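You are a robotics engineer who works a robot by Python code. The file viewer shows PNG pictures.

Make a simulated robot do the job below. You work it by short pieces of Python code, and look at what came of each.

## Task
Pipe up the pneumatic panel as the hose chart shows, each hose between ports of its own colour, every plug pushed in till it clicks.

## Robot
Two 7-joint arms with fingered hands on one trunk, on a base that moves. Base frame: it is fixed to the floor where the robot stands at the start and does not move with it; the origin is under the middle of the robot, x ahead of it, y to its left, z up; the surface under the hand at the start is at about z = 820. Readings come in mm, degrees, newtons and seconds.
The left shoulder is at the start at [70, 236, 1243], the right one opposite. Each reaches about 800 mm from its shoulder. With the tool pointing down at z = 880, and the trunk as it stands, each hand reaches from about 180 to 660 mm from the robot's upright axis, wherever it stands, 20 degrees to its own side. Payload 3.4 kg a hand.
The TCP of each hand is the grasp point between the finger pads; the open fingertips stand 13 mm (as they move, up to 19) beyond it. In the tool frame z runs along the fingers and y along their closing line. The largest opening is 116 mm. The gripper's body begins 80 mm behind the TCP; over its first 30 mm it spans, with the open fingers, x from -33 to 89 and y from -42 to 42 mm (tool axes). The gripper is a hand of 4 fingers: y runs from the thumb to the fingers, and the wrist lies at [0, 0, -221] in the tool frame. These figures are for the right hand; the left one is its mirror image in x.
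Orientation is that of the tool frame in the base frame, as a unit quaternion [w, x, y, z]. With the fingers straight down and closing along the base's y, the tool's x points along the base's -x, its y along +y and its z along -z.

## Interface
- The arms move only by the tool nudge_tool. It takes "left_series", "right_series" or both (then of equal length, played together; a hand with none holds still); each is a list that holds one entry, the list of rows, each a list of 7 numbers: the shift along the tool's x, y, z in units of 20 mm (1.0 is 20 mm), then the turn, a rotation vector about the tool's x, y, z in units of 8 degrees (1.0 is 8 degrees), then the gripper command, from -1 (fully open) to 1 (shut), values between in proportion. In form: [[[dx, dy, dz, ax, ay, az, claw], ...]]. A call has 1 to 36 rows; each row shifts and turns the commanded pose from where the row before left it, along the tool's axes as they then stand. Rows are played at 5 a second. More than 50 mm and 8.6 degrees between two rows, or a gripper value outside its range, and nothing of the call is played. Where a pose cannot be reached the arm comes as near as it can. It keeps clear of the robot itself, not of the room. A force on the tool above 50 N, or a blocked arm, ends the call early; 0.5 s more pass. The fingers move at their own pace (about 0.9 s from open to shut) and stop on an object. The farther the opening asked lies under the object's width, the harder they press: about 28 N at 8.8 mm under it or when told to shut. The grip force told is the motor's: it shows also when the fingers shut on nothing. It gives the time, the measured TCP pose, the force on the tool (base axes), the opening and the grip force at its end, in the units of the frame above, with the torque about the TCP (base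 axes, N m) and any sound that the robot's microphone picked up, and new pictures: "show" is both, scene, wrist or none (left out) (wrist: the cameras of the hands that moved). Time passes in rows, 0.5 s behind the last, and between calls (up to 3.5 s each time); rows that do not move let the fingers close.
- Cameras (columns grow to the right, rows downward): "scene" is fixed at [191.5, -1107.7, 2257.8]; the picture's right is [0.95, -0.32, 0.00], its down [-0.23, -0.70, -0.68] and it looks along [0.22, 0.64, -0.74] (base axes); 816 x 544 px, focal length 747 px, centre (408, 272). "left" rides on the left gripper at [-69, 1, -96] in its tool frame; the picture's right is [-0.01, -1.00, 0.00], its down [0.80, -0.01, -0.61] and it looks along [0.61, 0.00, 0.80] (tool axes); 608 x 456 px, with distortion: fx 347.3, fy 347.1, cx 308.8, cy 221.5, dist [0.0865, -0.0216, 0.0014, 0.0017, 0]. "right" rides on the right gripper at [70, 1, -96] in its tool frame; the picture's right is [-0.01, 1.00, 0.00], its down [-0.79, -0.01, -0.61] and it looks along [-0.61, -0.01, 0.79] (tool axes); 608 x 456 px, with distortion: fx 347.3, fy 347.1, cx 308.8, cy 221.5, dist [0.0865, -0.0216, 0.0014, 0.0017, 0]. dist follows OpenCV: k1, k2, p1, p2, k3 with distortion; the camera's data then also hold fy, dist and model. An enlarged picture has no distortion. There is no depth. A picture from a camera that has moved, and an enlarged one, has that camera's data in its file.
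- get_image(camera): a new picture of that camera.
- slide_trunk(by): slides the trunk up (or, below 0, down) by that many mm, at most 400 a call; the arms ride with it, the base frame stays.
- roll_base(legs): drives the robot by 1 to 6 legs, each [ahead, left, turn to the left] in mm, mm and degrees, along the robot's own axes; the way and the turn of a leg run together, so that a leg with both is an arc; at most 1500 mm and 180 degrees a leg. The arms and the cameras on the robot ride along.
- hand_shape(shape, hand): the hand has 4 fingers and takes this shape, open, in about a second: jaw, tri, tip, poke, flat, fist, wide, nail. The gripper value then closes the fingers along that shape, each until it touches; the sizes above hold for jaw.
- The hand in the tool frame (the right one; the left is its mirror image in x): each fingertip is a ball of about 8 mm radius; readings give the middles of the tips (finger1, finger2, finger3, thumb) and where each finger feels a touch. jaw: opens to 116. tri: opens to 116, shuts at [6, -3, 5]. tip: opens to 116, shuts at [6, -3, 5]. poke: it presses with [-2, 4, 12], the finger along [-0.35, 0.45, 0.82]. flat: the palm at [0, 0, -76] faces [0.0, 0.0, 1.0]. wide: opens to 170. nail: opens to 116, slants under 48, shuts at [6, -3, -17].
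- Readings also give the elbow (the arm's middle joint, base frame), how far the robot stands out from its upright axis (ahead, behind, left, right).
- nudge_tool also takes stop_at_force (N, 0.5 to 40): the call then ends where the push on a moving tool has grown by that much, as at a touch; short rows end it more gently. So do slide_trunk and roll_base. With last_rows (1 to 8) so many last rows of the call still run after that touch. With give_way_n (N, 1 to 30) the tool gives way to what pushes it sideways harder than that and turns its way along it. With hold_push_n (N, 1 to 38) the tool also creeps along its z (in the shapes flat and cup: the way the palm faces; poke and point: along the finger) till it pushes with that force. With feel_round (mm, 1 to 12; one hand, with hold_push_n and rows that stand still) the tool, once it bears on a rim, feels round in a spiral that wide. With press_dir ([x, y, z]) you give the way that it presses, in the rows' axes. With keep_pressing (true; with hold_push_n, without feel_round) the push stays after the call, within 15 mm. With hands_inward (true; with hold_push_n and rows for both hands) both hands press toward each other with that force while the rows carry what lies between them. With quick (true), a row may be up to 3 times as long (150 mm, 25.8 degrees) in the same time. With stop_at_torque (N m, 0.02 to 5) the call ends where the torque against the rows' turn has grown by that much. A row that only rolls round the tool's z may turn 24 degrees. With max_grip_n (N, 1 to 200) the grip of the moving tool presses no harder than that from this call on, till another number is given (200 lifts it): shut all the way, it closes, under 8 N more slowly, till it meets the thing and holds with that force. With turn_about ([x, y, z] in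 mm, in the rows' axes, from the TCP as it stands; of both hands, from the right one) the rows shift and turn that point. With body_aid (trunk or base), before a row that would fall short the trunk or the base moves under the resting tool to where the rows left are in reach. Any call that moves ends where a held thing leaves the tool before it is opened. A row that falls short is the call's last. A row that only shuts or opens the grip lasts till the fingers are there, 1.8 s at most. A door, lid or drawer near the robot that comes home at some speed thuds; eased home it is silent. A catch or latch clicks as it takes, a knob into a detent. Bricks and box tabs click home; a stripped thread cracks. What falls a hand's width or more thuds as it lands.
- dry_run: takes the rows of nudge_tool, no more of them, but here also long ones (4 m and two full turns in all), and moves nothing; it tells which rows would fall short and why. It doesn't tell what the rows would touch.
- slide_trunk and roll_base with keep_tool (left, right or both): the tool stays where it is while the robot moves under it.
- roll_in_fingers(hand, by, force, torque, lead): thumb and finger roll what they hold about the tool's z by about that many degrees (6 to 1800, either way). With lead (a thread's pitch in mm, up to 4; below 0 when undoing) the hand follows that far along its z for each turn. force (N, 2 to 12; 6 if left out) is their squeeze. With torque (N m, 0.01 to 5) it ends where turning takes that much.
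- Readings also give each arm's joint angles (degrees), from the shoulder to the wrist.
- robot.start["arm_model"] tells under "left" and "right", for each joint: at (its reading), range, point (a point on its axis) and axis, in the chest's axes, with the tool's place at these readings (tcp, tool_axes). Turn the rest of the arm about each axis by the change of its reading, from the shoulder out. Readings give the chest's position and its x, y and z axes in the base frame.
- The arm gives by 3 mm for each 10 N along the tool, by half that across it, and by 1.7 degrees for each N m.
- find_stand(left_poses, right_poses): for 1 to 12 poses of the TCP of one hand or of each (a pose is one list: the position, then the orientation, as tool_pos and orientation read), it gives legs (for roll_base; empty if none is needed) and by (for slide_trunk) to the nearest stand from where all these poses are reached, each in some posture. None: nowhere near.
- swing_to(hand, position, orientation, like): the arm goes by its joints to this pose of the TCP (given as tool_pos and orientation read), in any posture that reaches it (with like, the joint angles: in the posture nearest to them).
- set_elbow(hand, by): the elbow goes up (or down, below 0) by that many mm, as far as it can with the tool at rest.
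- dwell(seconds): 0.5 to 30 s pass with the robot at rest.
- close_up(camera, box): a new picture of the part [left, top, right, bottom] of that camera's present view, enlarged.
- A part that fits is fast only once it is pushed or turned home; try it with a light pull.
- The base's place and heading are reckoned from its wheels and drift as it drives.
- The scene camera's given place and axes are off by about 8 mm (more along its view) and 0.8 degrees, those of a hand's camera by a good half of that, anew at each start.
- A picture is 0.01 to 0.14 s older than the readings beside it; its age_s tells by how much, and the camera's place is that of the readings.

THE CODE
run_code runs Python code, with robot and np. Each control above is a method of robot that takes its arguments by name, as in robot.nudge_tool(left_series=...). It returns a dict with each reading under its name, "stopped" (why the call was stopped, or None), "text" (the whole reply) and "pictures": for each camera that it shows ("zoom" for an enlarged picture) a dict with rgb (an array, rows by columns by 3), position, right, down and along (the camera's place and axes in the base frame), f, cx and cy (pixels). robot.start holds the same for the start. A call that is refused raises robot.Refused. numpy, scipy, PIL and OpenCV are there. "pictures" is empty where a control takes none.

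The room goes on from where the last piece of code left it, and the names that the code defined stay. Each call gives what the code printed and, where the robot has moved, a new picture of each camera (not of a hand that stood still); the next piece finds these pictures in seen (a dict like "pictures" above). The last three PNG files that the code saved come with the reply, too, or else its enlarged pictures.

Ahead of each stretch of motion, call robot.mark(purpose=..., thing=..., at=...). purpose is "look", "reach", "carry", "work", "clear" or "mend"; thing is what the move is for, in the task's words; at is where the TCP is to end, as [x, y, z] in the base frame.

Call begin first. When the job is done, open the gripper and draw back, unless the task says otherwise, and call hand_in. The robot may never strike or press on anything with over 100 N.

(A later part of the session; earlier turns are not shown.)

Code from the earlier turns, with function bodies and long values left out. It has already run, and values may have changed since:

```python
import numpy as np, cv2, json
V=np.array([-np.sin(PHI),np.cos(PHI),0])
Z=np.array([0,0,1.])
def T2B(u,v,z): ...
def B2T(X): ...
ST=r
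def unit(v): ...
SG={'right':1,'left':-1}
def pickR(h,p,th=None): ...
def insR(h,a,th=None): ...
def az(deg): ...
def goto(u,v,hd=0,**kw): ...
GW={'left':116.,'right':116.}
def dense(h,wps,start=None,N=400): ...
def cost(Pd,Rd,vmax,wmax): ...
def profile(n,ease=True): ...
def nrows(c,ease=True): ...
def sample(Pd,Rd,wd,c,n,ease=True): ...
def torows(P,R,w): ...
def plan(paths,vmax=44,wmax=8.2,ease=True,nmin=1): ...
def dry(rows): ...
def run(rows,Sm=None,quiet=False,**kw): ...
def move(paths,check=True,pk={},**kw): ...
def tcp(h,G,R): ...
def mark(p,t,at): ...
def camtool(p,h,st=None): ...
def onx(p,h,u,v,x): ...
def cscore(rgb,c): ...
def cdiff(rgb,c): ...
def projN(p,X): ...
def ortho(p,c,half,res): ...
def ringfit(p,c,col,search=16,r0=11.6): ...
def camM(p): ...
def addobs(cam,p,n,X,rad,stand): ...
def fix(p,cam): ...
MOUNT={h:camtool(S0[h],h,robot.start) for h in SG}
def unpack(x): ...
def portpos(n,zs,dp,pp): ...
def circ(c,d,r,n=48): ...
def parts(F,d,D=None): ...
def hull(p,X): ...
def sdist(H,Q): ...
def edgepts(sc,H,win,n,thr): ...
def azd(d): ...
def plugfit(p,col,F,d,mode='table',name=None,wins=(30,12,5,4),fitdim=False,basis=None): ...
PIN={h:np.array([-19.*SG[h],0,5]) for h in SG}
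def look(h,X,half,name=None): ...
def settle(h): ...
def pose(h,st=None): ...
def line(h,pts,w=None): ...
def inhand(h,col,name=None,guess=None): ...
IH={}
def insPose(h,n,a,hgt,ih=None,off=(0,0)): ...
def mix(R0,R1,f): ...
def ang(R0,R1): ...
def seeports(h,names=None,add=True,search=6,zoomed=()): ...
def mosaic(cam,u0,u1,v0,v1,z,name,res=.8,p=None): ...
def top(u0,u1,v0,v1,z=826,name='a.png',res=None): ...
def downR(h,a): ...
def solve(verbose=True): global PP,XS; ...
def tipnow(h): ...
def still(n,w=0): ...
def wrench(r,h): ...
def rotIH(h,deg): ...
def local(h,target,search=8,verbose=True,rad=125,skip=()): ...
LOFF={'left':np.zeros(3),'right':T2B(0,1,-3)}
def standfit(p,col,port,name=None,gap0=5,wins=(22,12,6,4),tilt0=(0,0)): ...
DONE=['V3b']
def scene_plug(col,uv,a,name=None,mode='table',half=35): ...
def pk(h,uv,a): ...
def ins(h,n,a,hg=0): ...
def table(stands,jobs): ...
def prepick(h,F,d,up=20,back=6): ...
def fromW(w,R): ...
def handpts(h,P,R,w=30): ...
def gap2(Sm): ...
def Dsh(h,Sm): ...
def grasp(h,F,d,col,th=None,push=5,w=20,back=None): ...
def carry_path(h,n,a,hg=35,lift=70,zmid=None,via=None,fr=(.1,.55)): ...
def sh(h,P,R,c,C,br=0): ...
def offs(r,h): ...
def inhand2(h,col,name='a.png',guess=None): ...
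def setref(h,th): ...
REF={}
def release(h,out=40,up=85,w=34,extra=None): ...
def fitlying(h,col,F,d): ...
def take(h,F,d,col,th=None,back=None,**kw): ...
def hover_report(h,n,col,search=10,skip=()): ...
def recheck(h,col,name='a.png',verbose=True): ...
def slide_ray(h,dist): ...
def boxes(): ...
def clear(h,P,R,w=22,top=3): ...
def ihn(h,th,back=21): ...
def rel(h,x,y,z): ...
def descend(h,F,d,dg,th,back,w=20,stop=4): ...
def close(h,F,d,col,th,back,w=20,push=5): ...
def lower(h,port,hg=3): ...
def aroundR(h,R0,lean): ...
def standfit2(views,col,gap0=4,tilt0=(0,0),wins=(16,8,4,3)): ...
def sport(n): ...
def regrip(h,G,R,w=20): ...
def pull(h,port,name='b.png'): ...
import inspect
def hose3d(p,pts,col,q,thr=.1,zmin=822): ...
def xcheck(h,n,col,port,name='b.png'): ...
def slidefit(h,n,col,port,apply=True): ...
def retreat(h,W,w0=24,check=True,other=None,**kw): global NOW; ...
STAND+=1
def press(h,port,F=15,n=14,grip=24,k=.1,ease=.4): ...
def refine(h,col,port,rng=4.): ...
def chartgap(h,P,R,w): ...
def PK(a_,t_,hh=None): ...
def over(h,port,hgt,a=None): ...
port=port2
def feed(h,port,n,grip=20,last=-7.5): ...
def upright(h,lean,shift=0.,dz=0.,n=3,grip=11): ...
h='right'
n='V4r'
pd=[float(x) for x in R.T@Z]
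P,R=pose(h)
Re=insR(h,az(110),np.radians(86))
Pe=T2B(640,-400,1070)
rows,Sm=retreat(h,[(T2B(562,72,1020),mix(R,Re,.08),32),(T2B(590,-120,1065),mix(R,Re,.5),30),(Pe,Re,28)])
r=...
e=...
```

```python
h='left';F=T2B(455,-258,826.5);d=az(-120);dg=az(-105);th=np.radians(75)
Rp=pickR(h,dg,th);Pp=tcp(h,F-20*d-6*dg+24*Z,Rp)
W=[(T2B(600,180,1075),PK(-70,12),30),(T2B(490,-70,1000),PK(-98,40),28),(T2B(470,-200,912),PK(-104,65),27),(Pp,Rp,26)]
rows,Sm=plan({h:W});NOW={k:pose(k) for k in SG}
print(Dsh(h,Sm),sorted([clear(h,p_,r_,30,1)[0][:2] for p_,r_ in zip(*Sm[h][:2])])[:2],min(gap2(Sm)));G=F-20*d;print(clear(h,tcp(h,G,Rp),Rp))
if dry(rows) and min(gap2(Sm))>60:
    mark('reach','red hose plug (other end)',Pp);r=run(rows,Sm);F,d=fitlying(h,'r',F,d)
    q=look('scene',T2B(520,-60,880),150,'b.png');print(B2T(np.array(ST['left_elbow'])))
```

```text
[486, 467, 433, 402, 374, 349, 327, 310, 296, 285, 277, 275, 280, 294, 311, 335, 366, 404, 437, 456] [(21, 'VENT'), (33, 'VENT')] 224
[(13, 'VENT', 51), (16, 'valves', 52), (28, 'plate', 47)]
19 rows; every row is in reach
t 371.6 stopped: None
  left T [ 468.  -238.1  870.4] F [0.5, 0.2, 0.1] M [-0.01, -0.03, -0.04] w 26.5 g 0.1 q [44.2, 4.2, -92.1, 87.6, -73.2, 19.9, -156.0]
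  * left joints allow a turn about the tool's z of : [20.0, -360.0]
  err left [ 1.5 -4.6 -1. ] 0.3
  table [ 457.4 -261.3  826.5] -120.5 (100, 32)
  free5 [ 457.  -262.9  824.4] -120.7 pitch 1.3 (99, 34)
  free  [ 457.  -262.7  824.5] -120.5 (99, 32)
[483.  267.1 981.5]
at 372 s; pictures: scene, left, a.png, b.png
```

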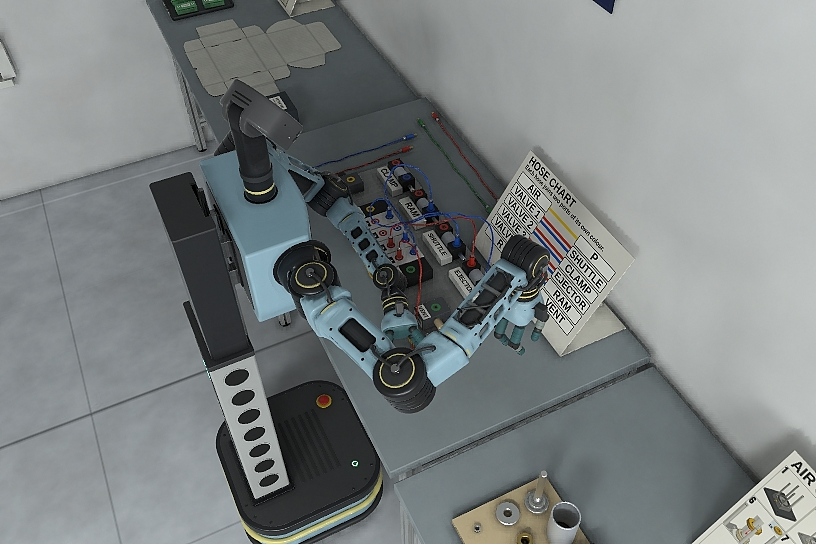

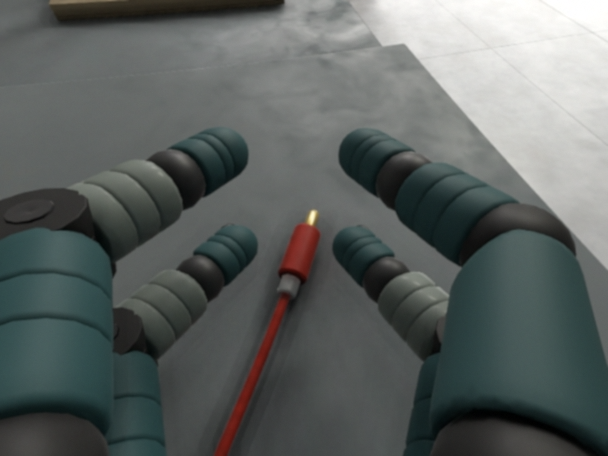

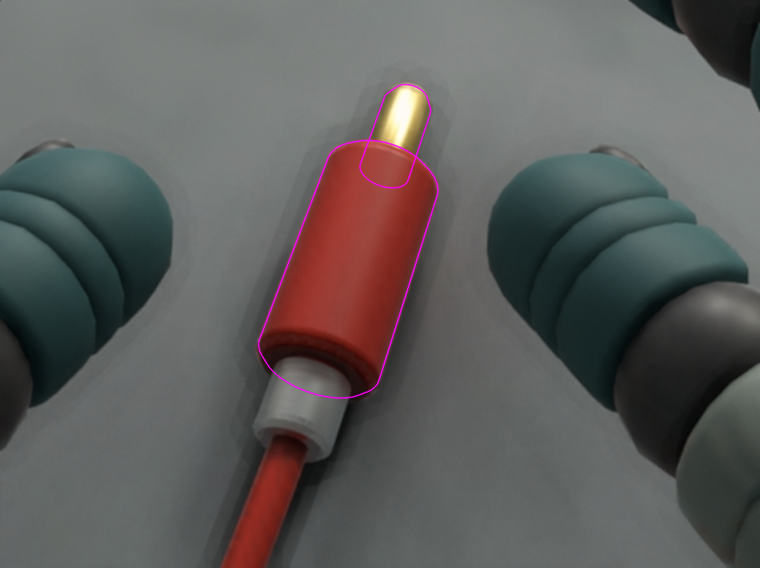

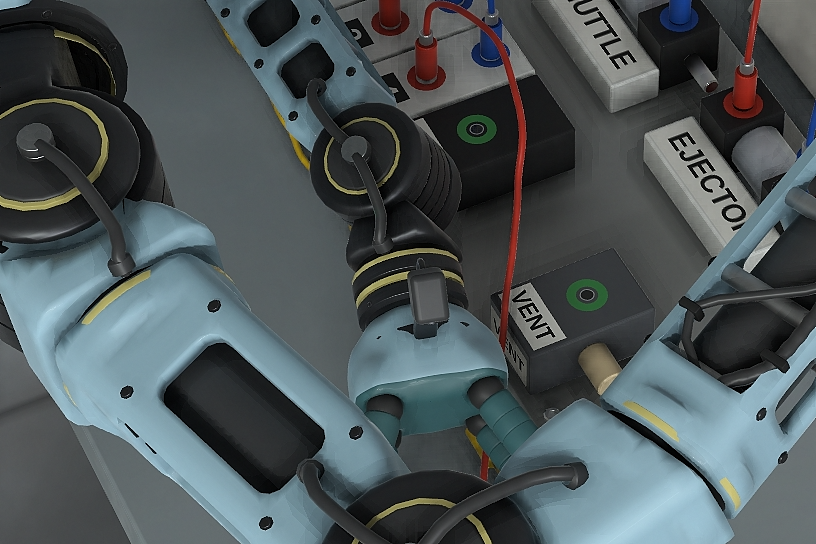

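```python
r=descend(h,F,d,dg,th,20);print(r['left_joint angles'],B2T(np.array(ST['left_elbow'])))
q=look(h,F-13*d,30);F2,d2,n_=plugfit(q,'r',F,d,'free',None,wins=(15,8,4));print('moved',B2T(F2-F),azd(d2))
if np.linalg.norm((F2-F)[:2])<4 and not r['stopped']:
    F=(F+F2)/2;r=close(h,F,d2,'r',th,20)
```

```text
pinch err [1.6 0.6 0.1] [0.5, 0.0, -0.4] [0.0, 0.0, -0.01] None None
[38.9, 2.2, -89.3, 82.2, -71.0, 22.8, -164.1] [463.8 257.8 965.4]
moved [ 1.5  0.5 -0.1] -120.21464983944593
t 375.4 stopped: None
  left T [ 467.7 -243.8  846.7] F [-1.7, -0.4, 4.5] M [-0.02, 0.04, 0.01] w 0.6 g 12.0 q [38.2, 2.1, -88.8, 81.4, -70.7, 23.3, -165.2]
  * left_mean force : [-0.13, 0.51, 3.79]
  * left_touch : [None, [18.9, 5.7, 4.1], [20.0, -8.7, 6.8], None]
  * right_mean force : [-0.17, 0.0, -0.12]
  * left joints allow a turn about the tool's z of : [10.0, -360.0]
  touch offset -0.4 -> axis offset -1.1 (toward camera +), z 5.4, sep 12.1
  pinch [ 468.2 -244.6  825.4] behind by lying fit 20.2, above axis 0.3 [[-18.8, 5.7, 3.9], [19.2, 11.1, 5.0], [19.3, -13.2, 5.2], [-18.1, -3.7, 3.7]]
in hand F [15.7 -3.2 29.1] theta 62.7 yaw -6.1 pinch behind 23.2 off-axis [-7.3  0.7 -3.6] (54, 13)
  ref [15.  -3.2 28.1] theta 68.9 offset -4.6 behind 23.2
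at 375 s; pictures: scene, left, a.png
```

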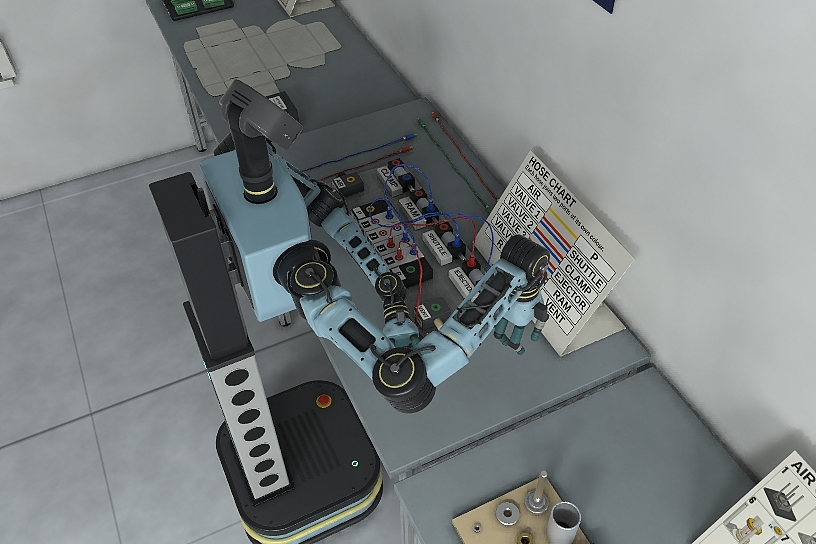

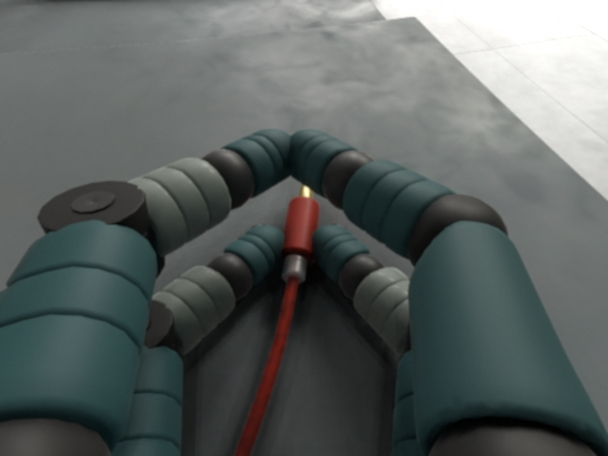

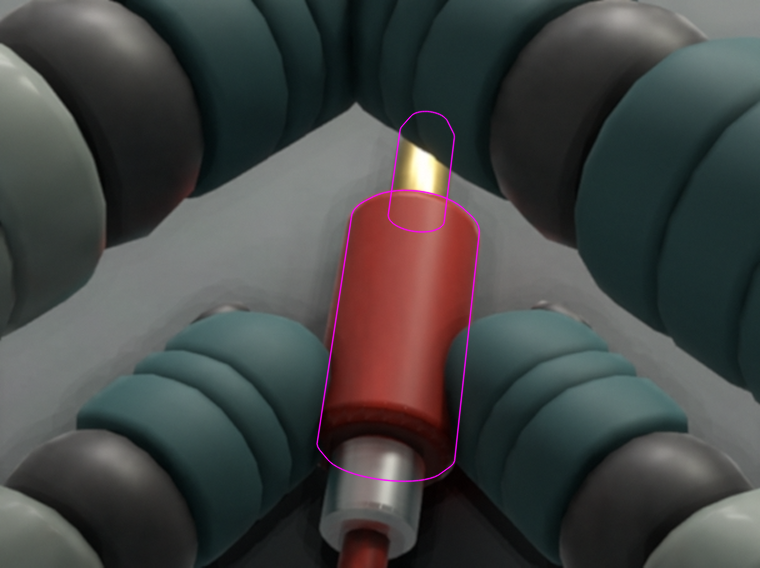

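```python
def forceref(h,th,off):
    Ft,dt=IH[h];sg=SG[h];d2=unit([np.cos(th)*sg,dt[1],np.sin(th)]);st=unit(np.array([sg,0,0.])-d2*d2[0]*sg)
    w=unit(Ft-MOUNT[h][0]);F2=Ft+w*(off-(Ft-PIN[h])@st)/(w@st);REF[h]=IH[h]=(F2,d2);print('  ref',F2,'behind %.1f'%((F2-PIN[h])@d2))
forceref(h,np.radians(75),-1.)
recheck(h,'r','a.png');print(IH[h])
n='RAMr';LOFF[h]=T2B(-1,-2,1)
P0,R0=pose(h);Pi,Ri=insPose(h,n,10,40);Pi=Pi+LOFF[h]
R3=PK(-45,4)
W=[(P0+T2B(-4,10,60),PK(-104,66)),(T2B(510,-110,1000),PK(-95,38)),(T2B(650,70,1095),R3),(Pi+T2B(-12,-20,125),mix(R3,Ri,.85)),(Pi,Ri)]
rows,Sm=plan({h:W},vmax=42,wmax=7.5);NOW={k:pose(k) for k in SG}
print(Dsh(h,Sm),sorted([clear(h,p_,r_,14,1)[0][:2] for p_,r_ in zip(*Sm[h][:2])])[:3],min(gap2(Sm)));print([B2T(p_).round(0).tolist() for p_ in Sm[h][0][::2]]);dry(rows)
```

```text
ref [14.2 -3.1 26.9] behind 22.6
  recheck: pitch 5.6 lateral 0.0 yaw 0.6 axial 0.2 68 24
(array([16.2, -2.9, 27.6]), array([-0.2, -0.1,  1. ]))
[477, 457, 423, 393, 367, 349, 338, 333, 333, 340, 351, 365, 381, 398, 413, 425, 436, 450, 466, 484, 501, 514, 518, 520, 521, 523] [(9, 'VENT'), (25, 'VENT'), (54, 'plugRAMb')] 194
[[468.0, -245.0, 845.0], [464.0, -234.0, 907.0], [480.0, -182.0, 959.0], [507.0, -116.0, 997.0], [537.0, -67.0, 1029.0], [571.0, -25.0, 1060.0], [607.0, 16.0, 1083.0], [643.0, 60.0, 1095.0], [681.0, 119.0, 1094.0], [722.0, 189.0, 1088.0], [754.0, 246.0, 1079.0], [771.0, 274.0, 1034.0], [775.0, 282.0, 964.0]]
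25 rows; every row is in reach
at 375 s; pictures: scene, a.png
```

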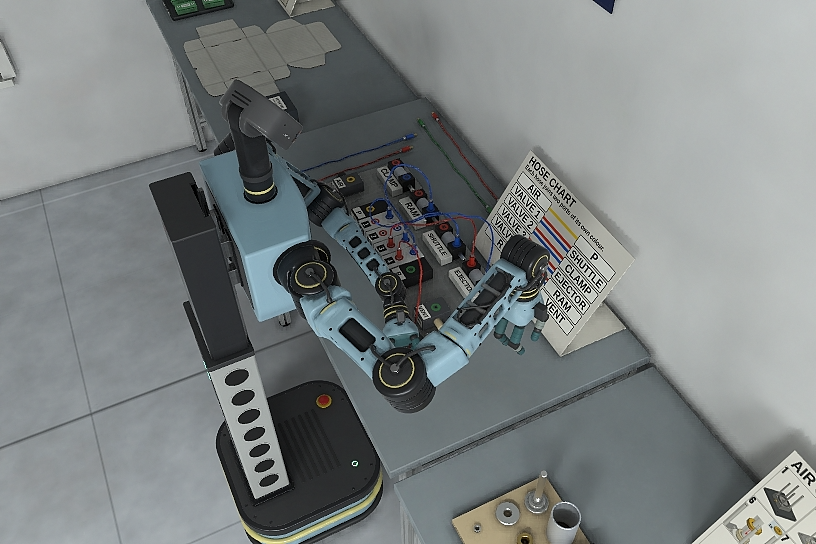

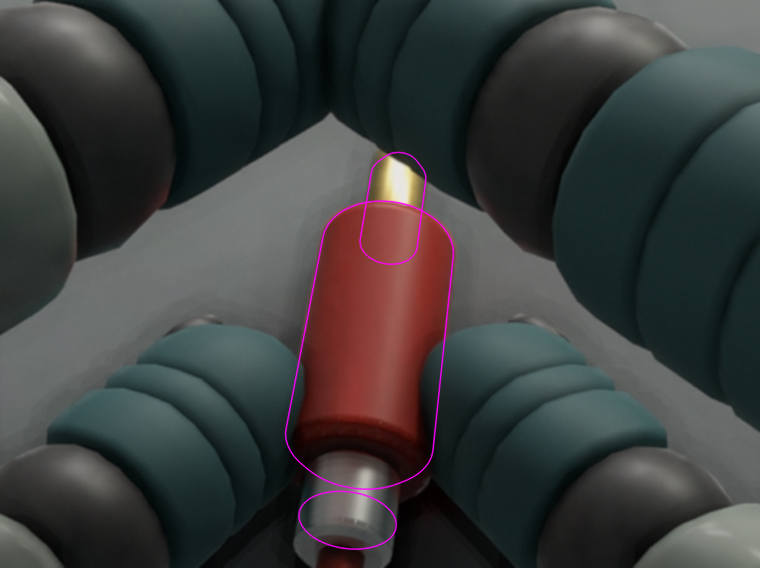

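```python
src=inspect.getsource(recheck).replace('def recheck(','def refit_flat(').replace('[x[0]/1.,x[1]/.3,x[2]/.2,x[3]/.05]','[x[0]/.002,x[1]/1.,x[2]/1.,x[3]/3.]')
exec(src)
refit_flat(h,'r','c.png');REF[h]=IH[h];print(IH[h],(IH[h][0]-PIN[h])@IH[h][1])
Pi,Ri=insPose(h,n,10,40);Pi=Pi+LOFF[h]
W=[(P0+T2B(-4,10,60),PK(-104,66)),(T2B(510,-110,1000),PK(-95,38)),(T2B(650,70,1095),R3),(Pi+T2B(-12,-20,125),mix(R3,Ri,.85)),(Pi,Ri)]
rows,Sm=plan({h:W},vmax=42,wmax=7.5)
if dry(rows):
    mark('carry','red hose plug to RAM',Pi);r=run(rows,Sm);offs(r,h)
    port=hover_report(h,n,'r');q=look('scene',T2B(690,170,930),170,'b.png')
```

```text
recheck: pitch 0.0 lateral 0.1 yaw -0.2 axial -1.2 67 16
(array([14.5, -3. , 25.7]), array([-0.3, -0.1,  1. ])) 21.34772318630088
25 rows; every row is in reach
t 381.1 stopped: None
  left T [775.5 283.9 941.8] F [-0.8, 0.3, -0.8] M [0.01, 0.0, -0.02] w 0.3 g 11.7 q [95.1, 25.9, -106.4, 52.9, -74.5, 97.9, -55.8]
  * left_touch : [None, [18.7, 5.9, 3.5], [17.9, -6.0, 4.9], None]
  * left joints allow a turn about the tool's z of : [110.0, -230.0]
  err left [-2.2  2.7 -2.8] 0.7
  touch offset 0.7 -> axis offset 1.4 (toward camera +), z 4.2, sep 11.8
  recheck: pitch -3.4 lateral 0.8 yaw 2.1 axial -0.0 63 17
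  local shift [-2.8 -4.4  1.4] rot [0. 0. 0.] [('CLb', 72, 0.1, 11.51), ('RAMr', 43, 0.1, 11.57)]
  port - tip [ -0.9  -7.4 -37.2] dir [  4.2   4.4 -99.8]
at 381 s; pictures: scene, left, c.png, a.png, b.png
```

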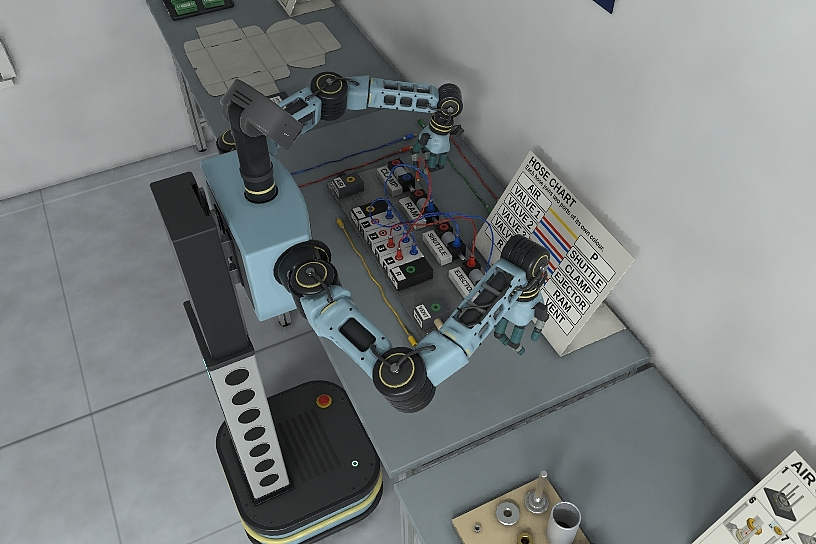

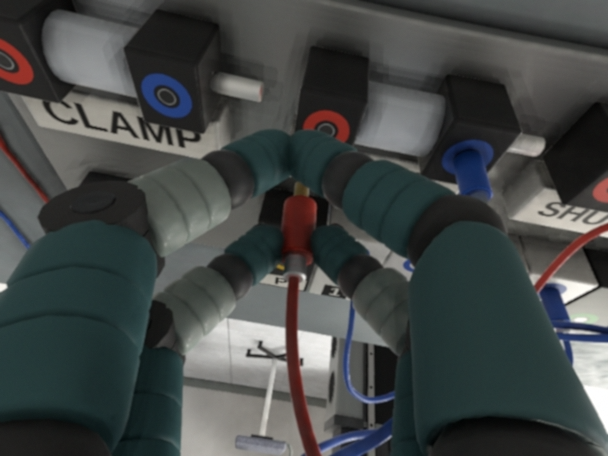

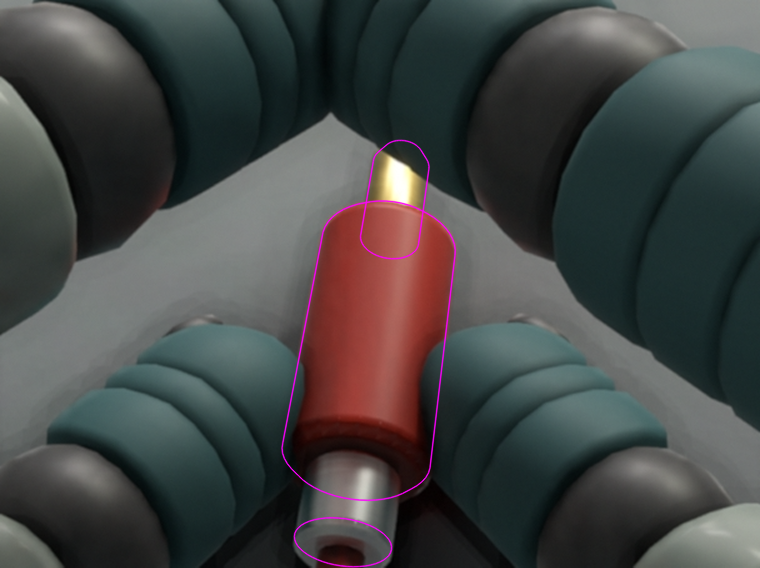

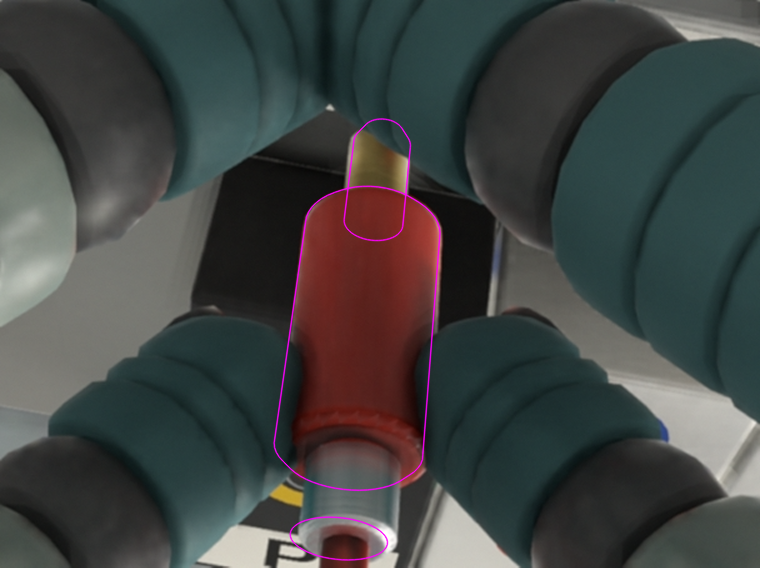

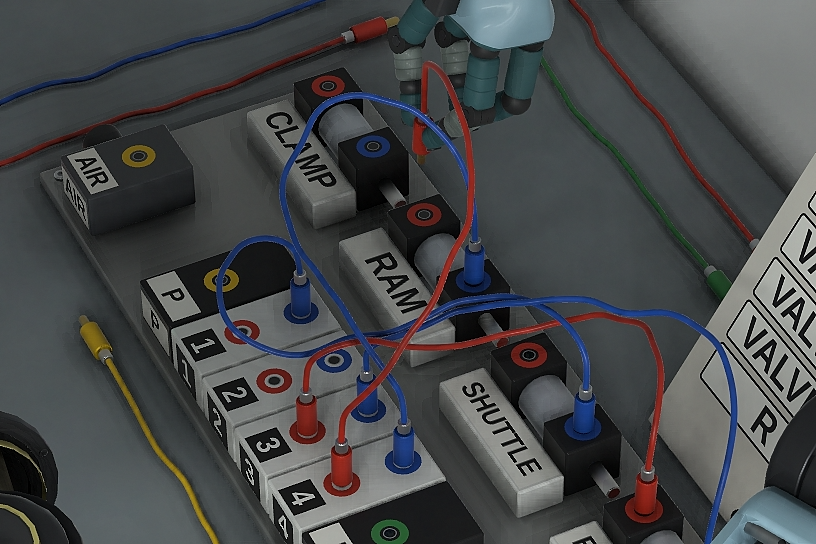

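```python
for i in range(2): REF[h]=IH[h];recheck(h,'r','c.png')
slide_ray(h,-3.5)
r=lower(h,port,5);offs(r,h)
port2=refine(h,'r',port);slidefit(h,n,'r',port2,apply=False);print(B2T(port2-tipnow(h)[0]))
```

```text
recheck: pitch -0.2 lateral -0.2 yaw 0.2 axial -0.1 67 17
  recheck: pitch -0.2 lateral -0.0 yaw 0.0 axial -0.0 67 17
  err left [-0.5  0.7  0.7] 0.3
  port - tip [ 0.3 -0.7 -5.6] [-0.6, -0.1, -0.4]
  touch offset 0.6 -> axis offset 1.4 (toward camera +), z 3.8, sep 11.8
  ring shift u 0.8 v 2.8, area 15 mm2, spread u 0.6 v 1.1
  slide 0.4 (range -0.2..1.0)
[ 1.1  2.1 -5.6]
at 382 s; pictures: scene, left, c.png, b.png, a.png
```

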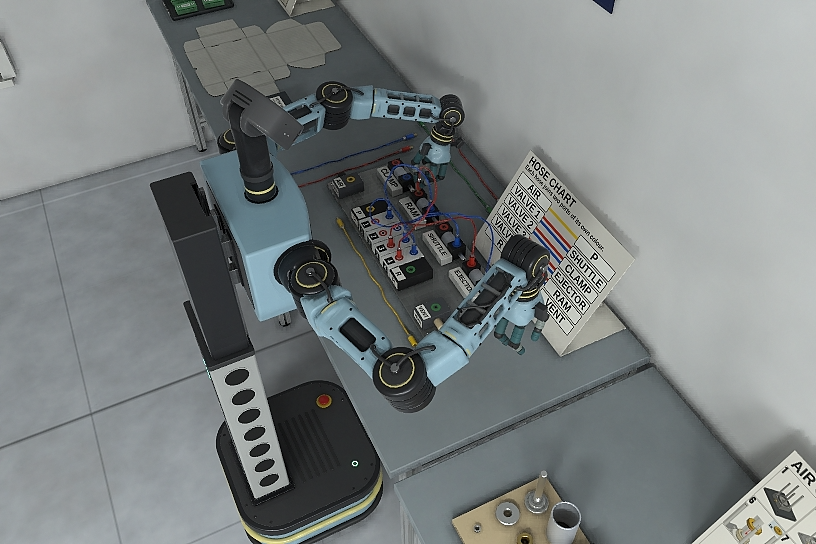

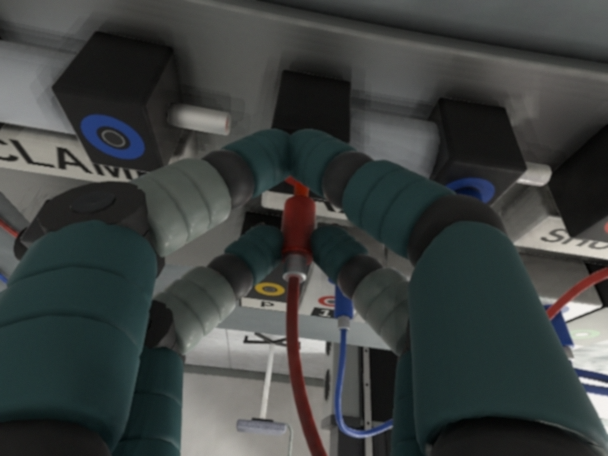

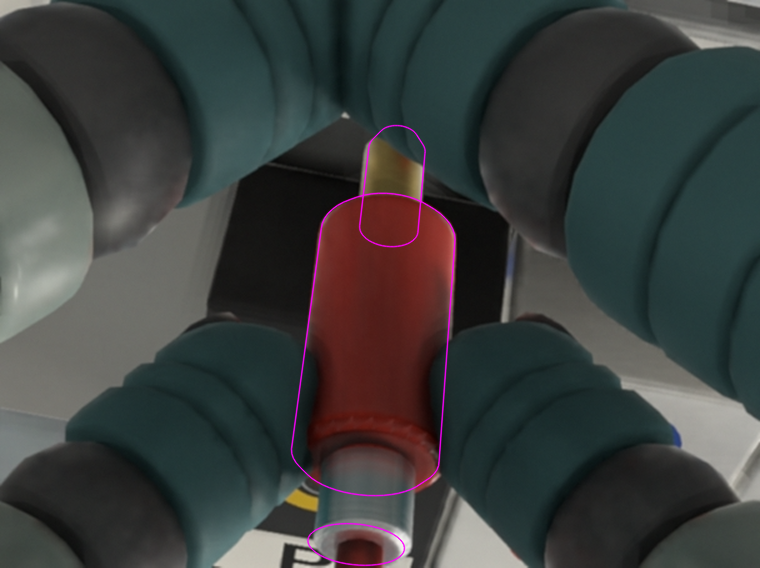

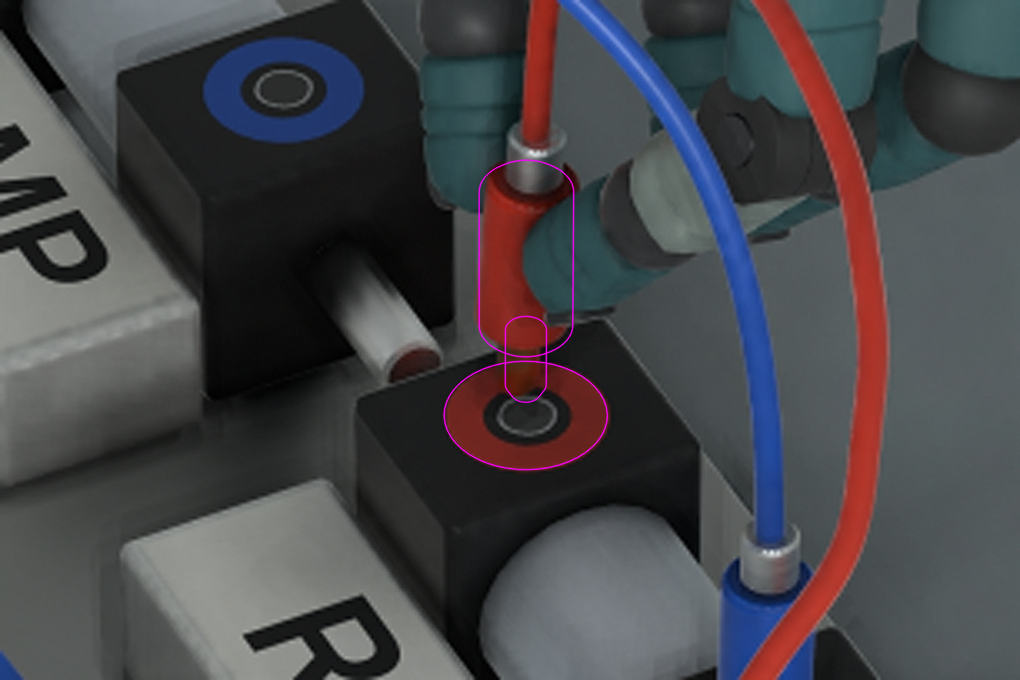

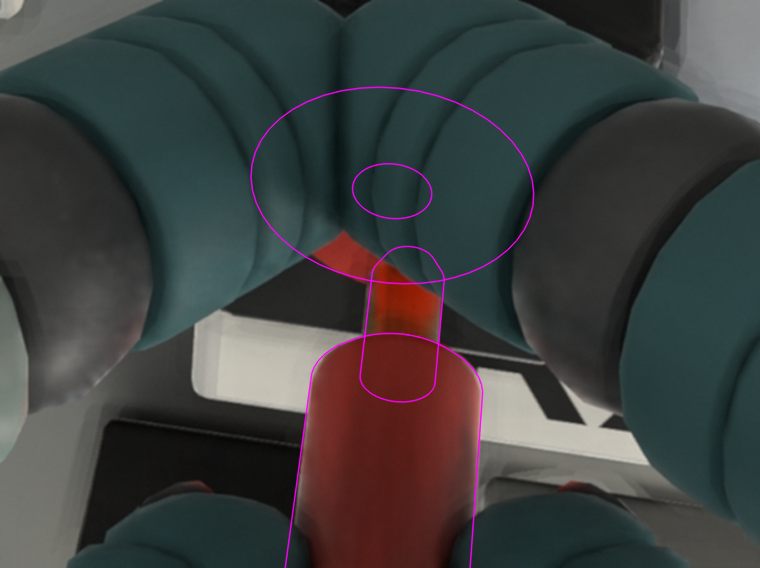

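```python
port=port+T2B(.9,1.8,0)
r,dep=feed(h,port,n)
```

```text
t 384.1 stopped: None
  left T [775.8 278.  896.8] F [0.7, -0.8, 4.8] M [-0.01, 0.06, -0.01] w 1.2 g 20.2 q [88.9, 22.2, -105.8, 44.6, -73.6, 95.8, -60.7]
  * left_touch : [None, [19.2, 5.9, 4.3], [16.9, -7.1, 5.6], None]
  * left joints allow a turn about the tool's z of : [110.0, -240.0]
  touch offset 1.0 -> axis offset 2.2 (toward camera +), z 4.9, sep 11.6
  tip - port [ 1.5 -0.4 -5.2]
at 384 s; pictures: scene, left, a.png
```

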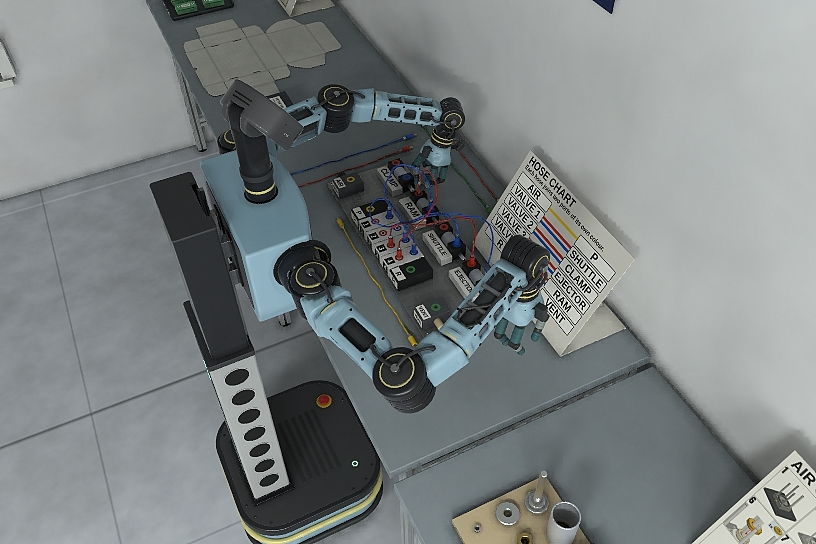

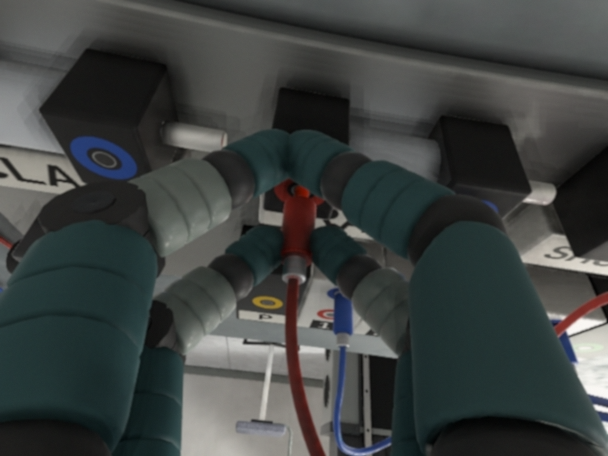

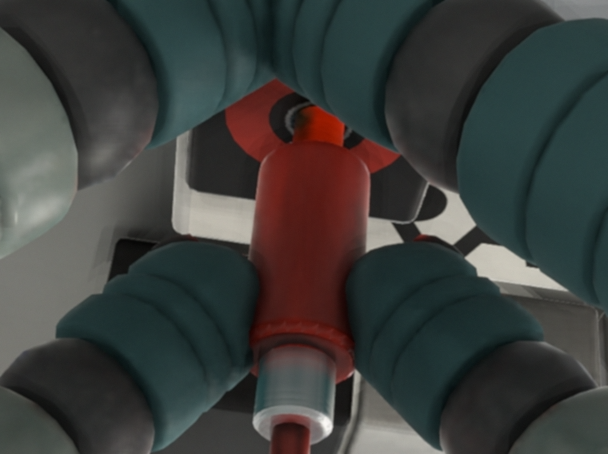

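```python
r=press(h,port,F=18,grip=24,k=0)
```

```text
t 387.1 stopped: None
  left T [774.6 277.6 887. ] F [-0.7, -0.9, 17.2] M [-0.1, 0.3, -0.02] w 1.1 g 24.0 q [87.2, 20.4, -105.8, 40.8, -73.6, 95.8, -62.5]
  * left_mean force : [-0.35, -0.17, 11.93]
  * left_touch : [None, [18.9, 6.0, 3.6], [18.3, -6.3, 4.5], None]
  * right_mean force : [-0.12, 0.14, 0.08]
  * left joints allow a turn about the tool's z of : [110.0, -240.0]
  * heard : snap
  touch offset 0.4 -> axis offset 1.0 (toward camera +), z 4.0, sep 10.4
  tip - port [ -0.2  -1.1 -13.9]
at 387 s; pictures: scene, left, a.png
```

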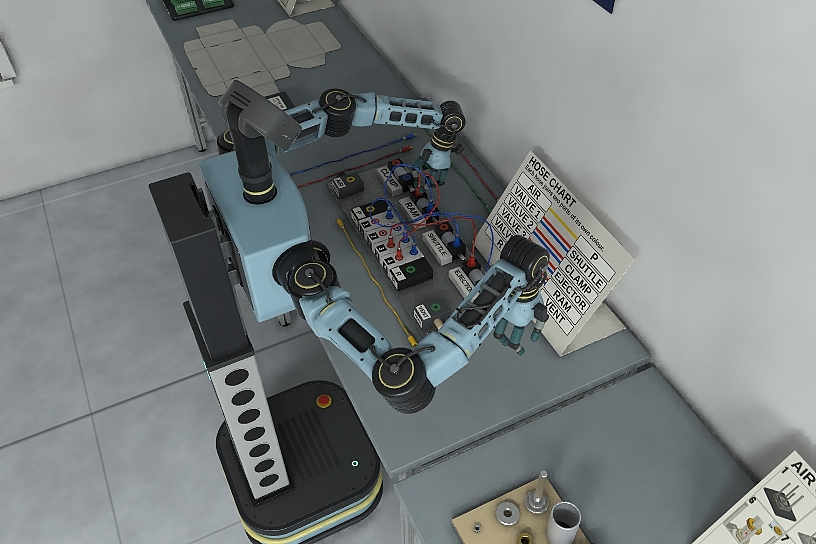

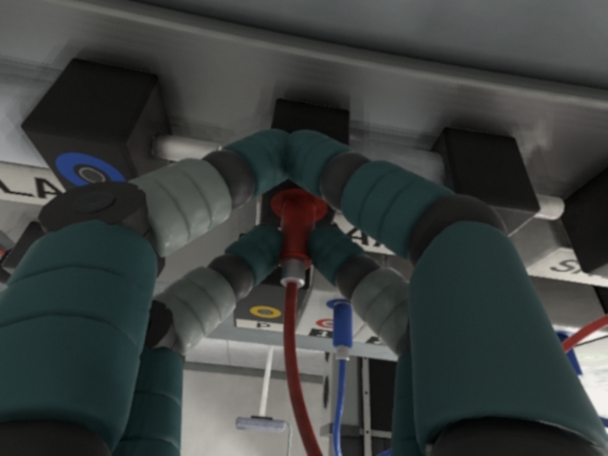

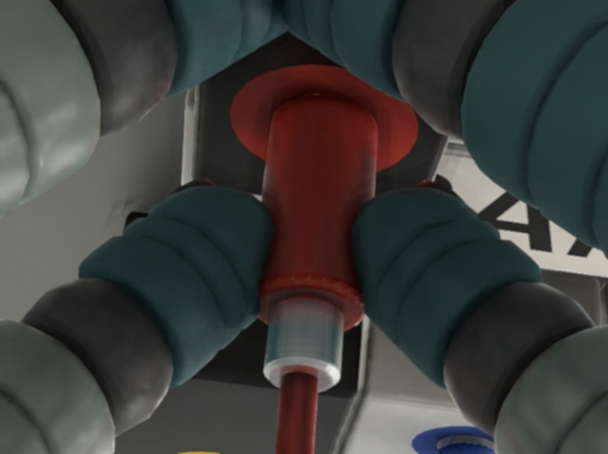

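```python
r=pull(h,port,'a.png');DONE.append(n)
q=top(800,1030,60,720,826,'b.png')
jobs={'L G-90':pk('left',(925,167),-90),'L G-80':pk('left',(925,167),-80),'L R2-65':pk('left',(969,176),-66),'L R-60':ins('left','R',-60),'R 2nd':pk('right',(430,333),106),'R VENT-90':ins('right','VENT',-90),'R VENT-20':ins('right','VENT',-20)}
table([(222,40,0,1183),(300,120,0,1183),(340,150,0,1183),(300,120,-15,1183),(280,100,-20,1183),(300,200,-20,1183),(220,120,0,1183),(200,150,-10,1183)],jobs)
print(ST['stands out'],ST['trunk travel left (down, up)'])
```

```text
pull: [-2.85, -1.08, -1.84] [-3.4, -1.5, -5.9] None tip - port [  2.4   0.1 -11.3]
                          L G-90    L G-80   L R2-65    L R-60     R 2nd R VENT-90 R VENT-20
(222, 40, 0, 1183)        x(695)    x(661)    x(655)     21/21     19/23     18/18     34/11
(300, 120, 0, 1183)       x(617)    x(584)     11/11       9/9     35/35       4/4     18/14
(340, 150, 0, 1183)       x(581)     25/41     30/41    x(490)     28/28    x(228)     10/10
(300, 120, -15, 1183)      26/33     29/47     34/50     27/27     21/31     16/16     33/16
(280, 100, -20, 1183)      25/26     28/45     33/54     33/33     14/22     25/25     32/21
(300, 200, -20, 1183)      26/45     31/50     39/50     18/18     20/35     27/20     29/29
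(220, 120, 0, 1183)       x(690)    x(656)    x(651)    x(535)     28/39     21/21     31/19
(200, 150, -10, 1183)     x(671)    x(638)    x(633)     12/12     24/35     37/25     33/28
[682.0, 263.0, 379.0, 566.0] [-687.0, 253.0]
at 389 s; pictures: scene, a.png, b.png
```

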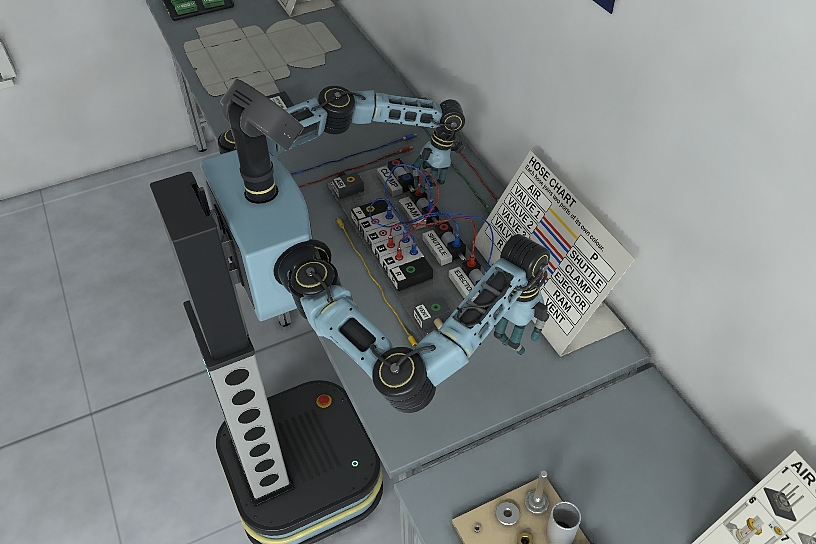

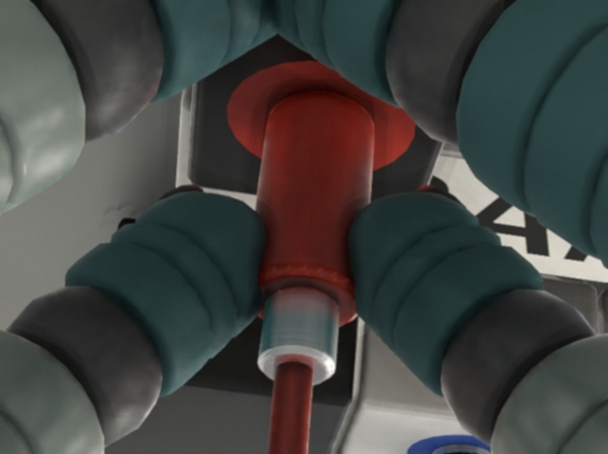

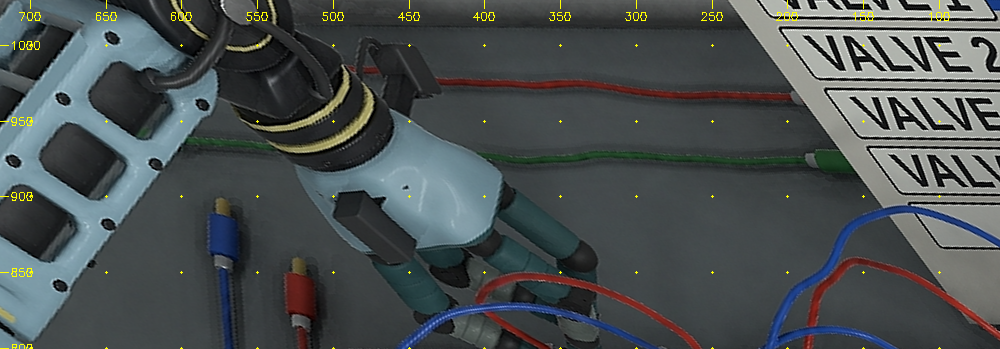

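```python
P,R=pose(h);Re=PK(-68,42);Pe=T2B(750,380,1060)
rows,Sm=retreat(h,[(T2B(792,315,1015),mix(R,Re,.2),32),(Pe,Re,28)])
if dry(rows):
    mark('clear','red hose plug at RAM',Pe);r=run(rows,Sm)
    Fg=T2B(924,155,826.5);dgq=az(-91);Pp,Rp=prepick(h,Fg,dgq,22)
    mark('reach','green hose plug',Pp)
    r=goto(290,150,-20);STAND+=1
    P,R=pose(h);print(B2T(P),B2T(P-221*R[:,2]),azd(R[:,2]),B2T(np.array(ST['left_elbow'])),B2T(pose('right')[0]))
    q=look(h,Fg,60,'a.png');q2=look('scene',T2B(690,170,930),170,'b.png')
```

```text
left D 466 582 clear [(70, 'plugRAMr'), (95, 'plugRAMr')]
gap 579
16 rows; left hand would fall short: row 3 (row 3: the arm is stretched; short by 6.0 mm and 0.0 degrees; another posture of the arm reaches the last pose; with body_aid the robot looks for a place from which the rows are in reach)
at 389 s; pictures: scene
```

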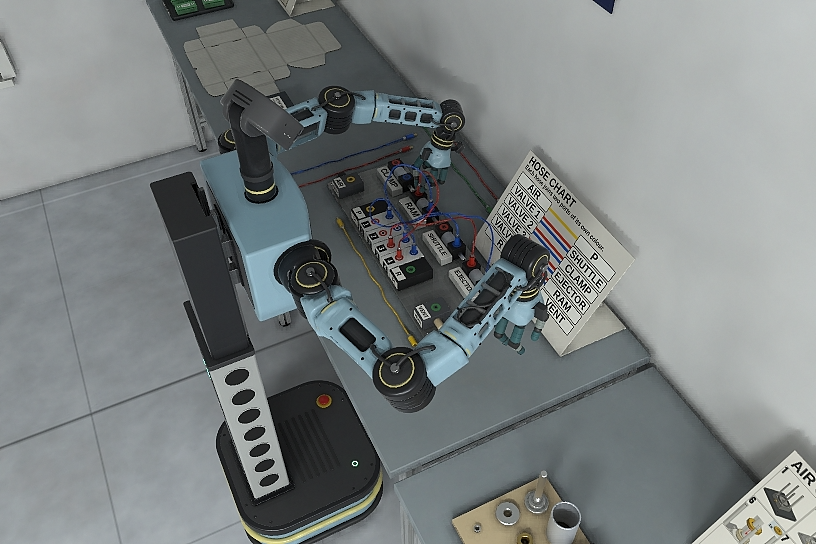

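```python
def retreat(h,W,w0=24,other=None,first=None,**kw):
    P,R=pose(h);a=unit(R[:,0]*SG[h]*[1,1,0]);lean=np.arccos(-R[2,2])
    W=(first or [(P+4*a+10*Z,R,30),(P+(8+60*np.tan(lean))*a+60*Z,R,32)])+W
    g=GW[h];GW[h]=w0;paths={h:W}
    if other:paths.update(other)
    rows,Sm=plan(paths,**kw);GW[h]=g
    for k in rows:rows[k]=still(1,w0 if k==h else GW[k])+rows[k]
    global NOW
    NOW={k:pose(k) for k in SG}
    for k in paths:print(k,'D',min(Dsh(k,Sm)),max(Dsh(k,Sm)),'clear',sorted([clear(k,p_,r_,30,1)[0][:2] for p_,r_ in zip(Sm[k][0][3:],Sm[k][1][3:])])[:2])
    print('gap',min(gap2(Sm)))
    return rows,Sm
a=unit(R[:,0]*SG[h]*[1,1,0])
rows,Sm=retreat(h,[(T2B(790,325,1015),mix(R,Re,.35),32),(Pe,Re,28)],first=[(P+4*a+10*Z,R,30),(P+22*a+55*Z+5*V,mix(R,Re,.12),32)])
if dry(rows):
    mark('clear','red hose plug at RAM',Pe);r=run(rows,Sm)
    Fg=T2B(924,155,826.5);dgq=az(-91);Pp,Rp=prepick(h,Fg,dgq,22)
    mark('reach','green hose plug',Pp)
    r=goto(290,150,-20);STAND+=1
    P,R=pose(h);print(B2T(P),B2T(P-221*R[:,2]),azd(R[:,2]),B2T(np.array(ST['left_elbow'])),B2T(pose('right')[0]))
    q=look(h,Fg,60,'a.png');q2=look('scene',T2B(690,170,930),170,'b.png')
```

```text
left D 470 560 clear [(54, 'plugRAMr'), (81, 'plugRAMr')]
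gap 579
15 rows; every row is in reach
t 394.1 stopped: None
  left T [ 752.   377.1 1062.8] F [-0.3, 0.0, -0.9] M [-0.02, -0.03, -0.04] w 27.6 g 0.1 q [91.3, 74.3, -82.8, 83.4, -54.6, 76.8, -150.7]
  * left joints allow a turn about the tool's z of : [20.0, -330.0]
  err left [ 2.7 -1.3  1.9] 0.4
base at [292.5 151.7  -0. ] -20.1 None
[ 905.7  284.4 1062.3] [ 901.5  431.2 1227.4] -88.35801963209008 [ 623.2  553.7 1183.5] [ 527.6 -408.  1072.7]
at 396 s; pictures: scene, right, left, a.png, b.png
```

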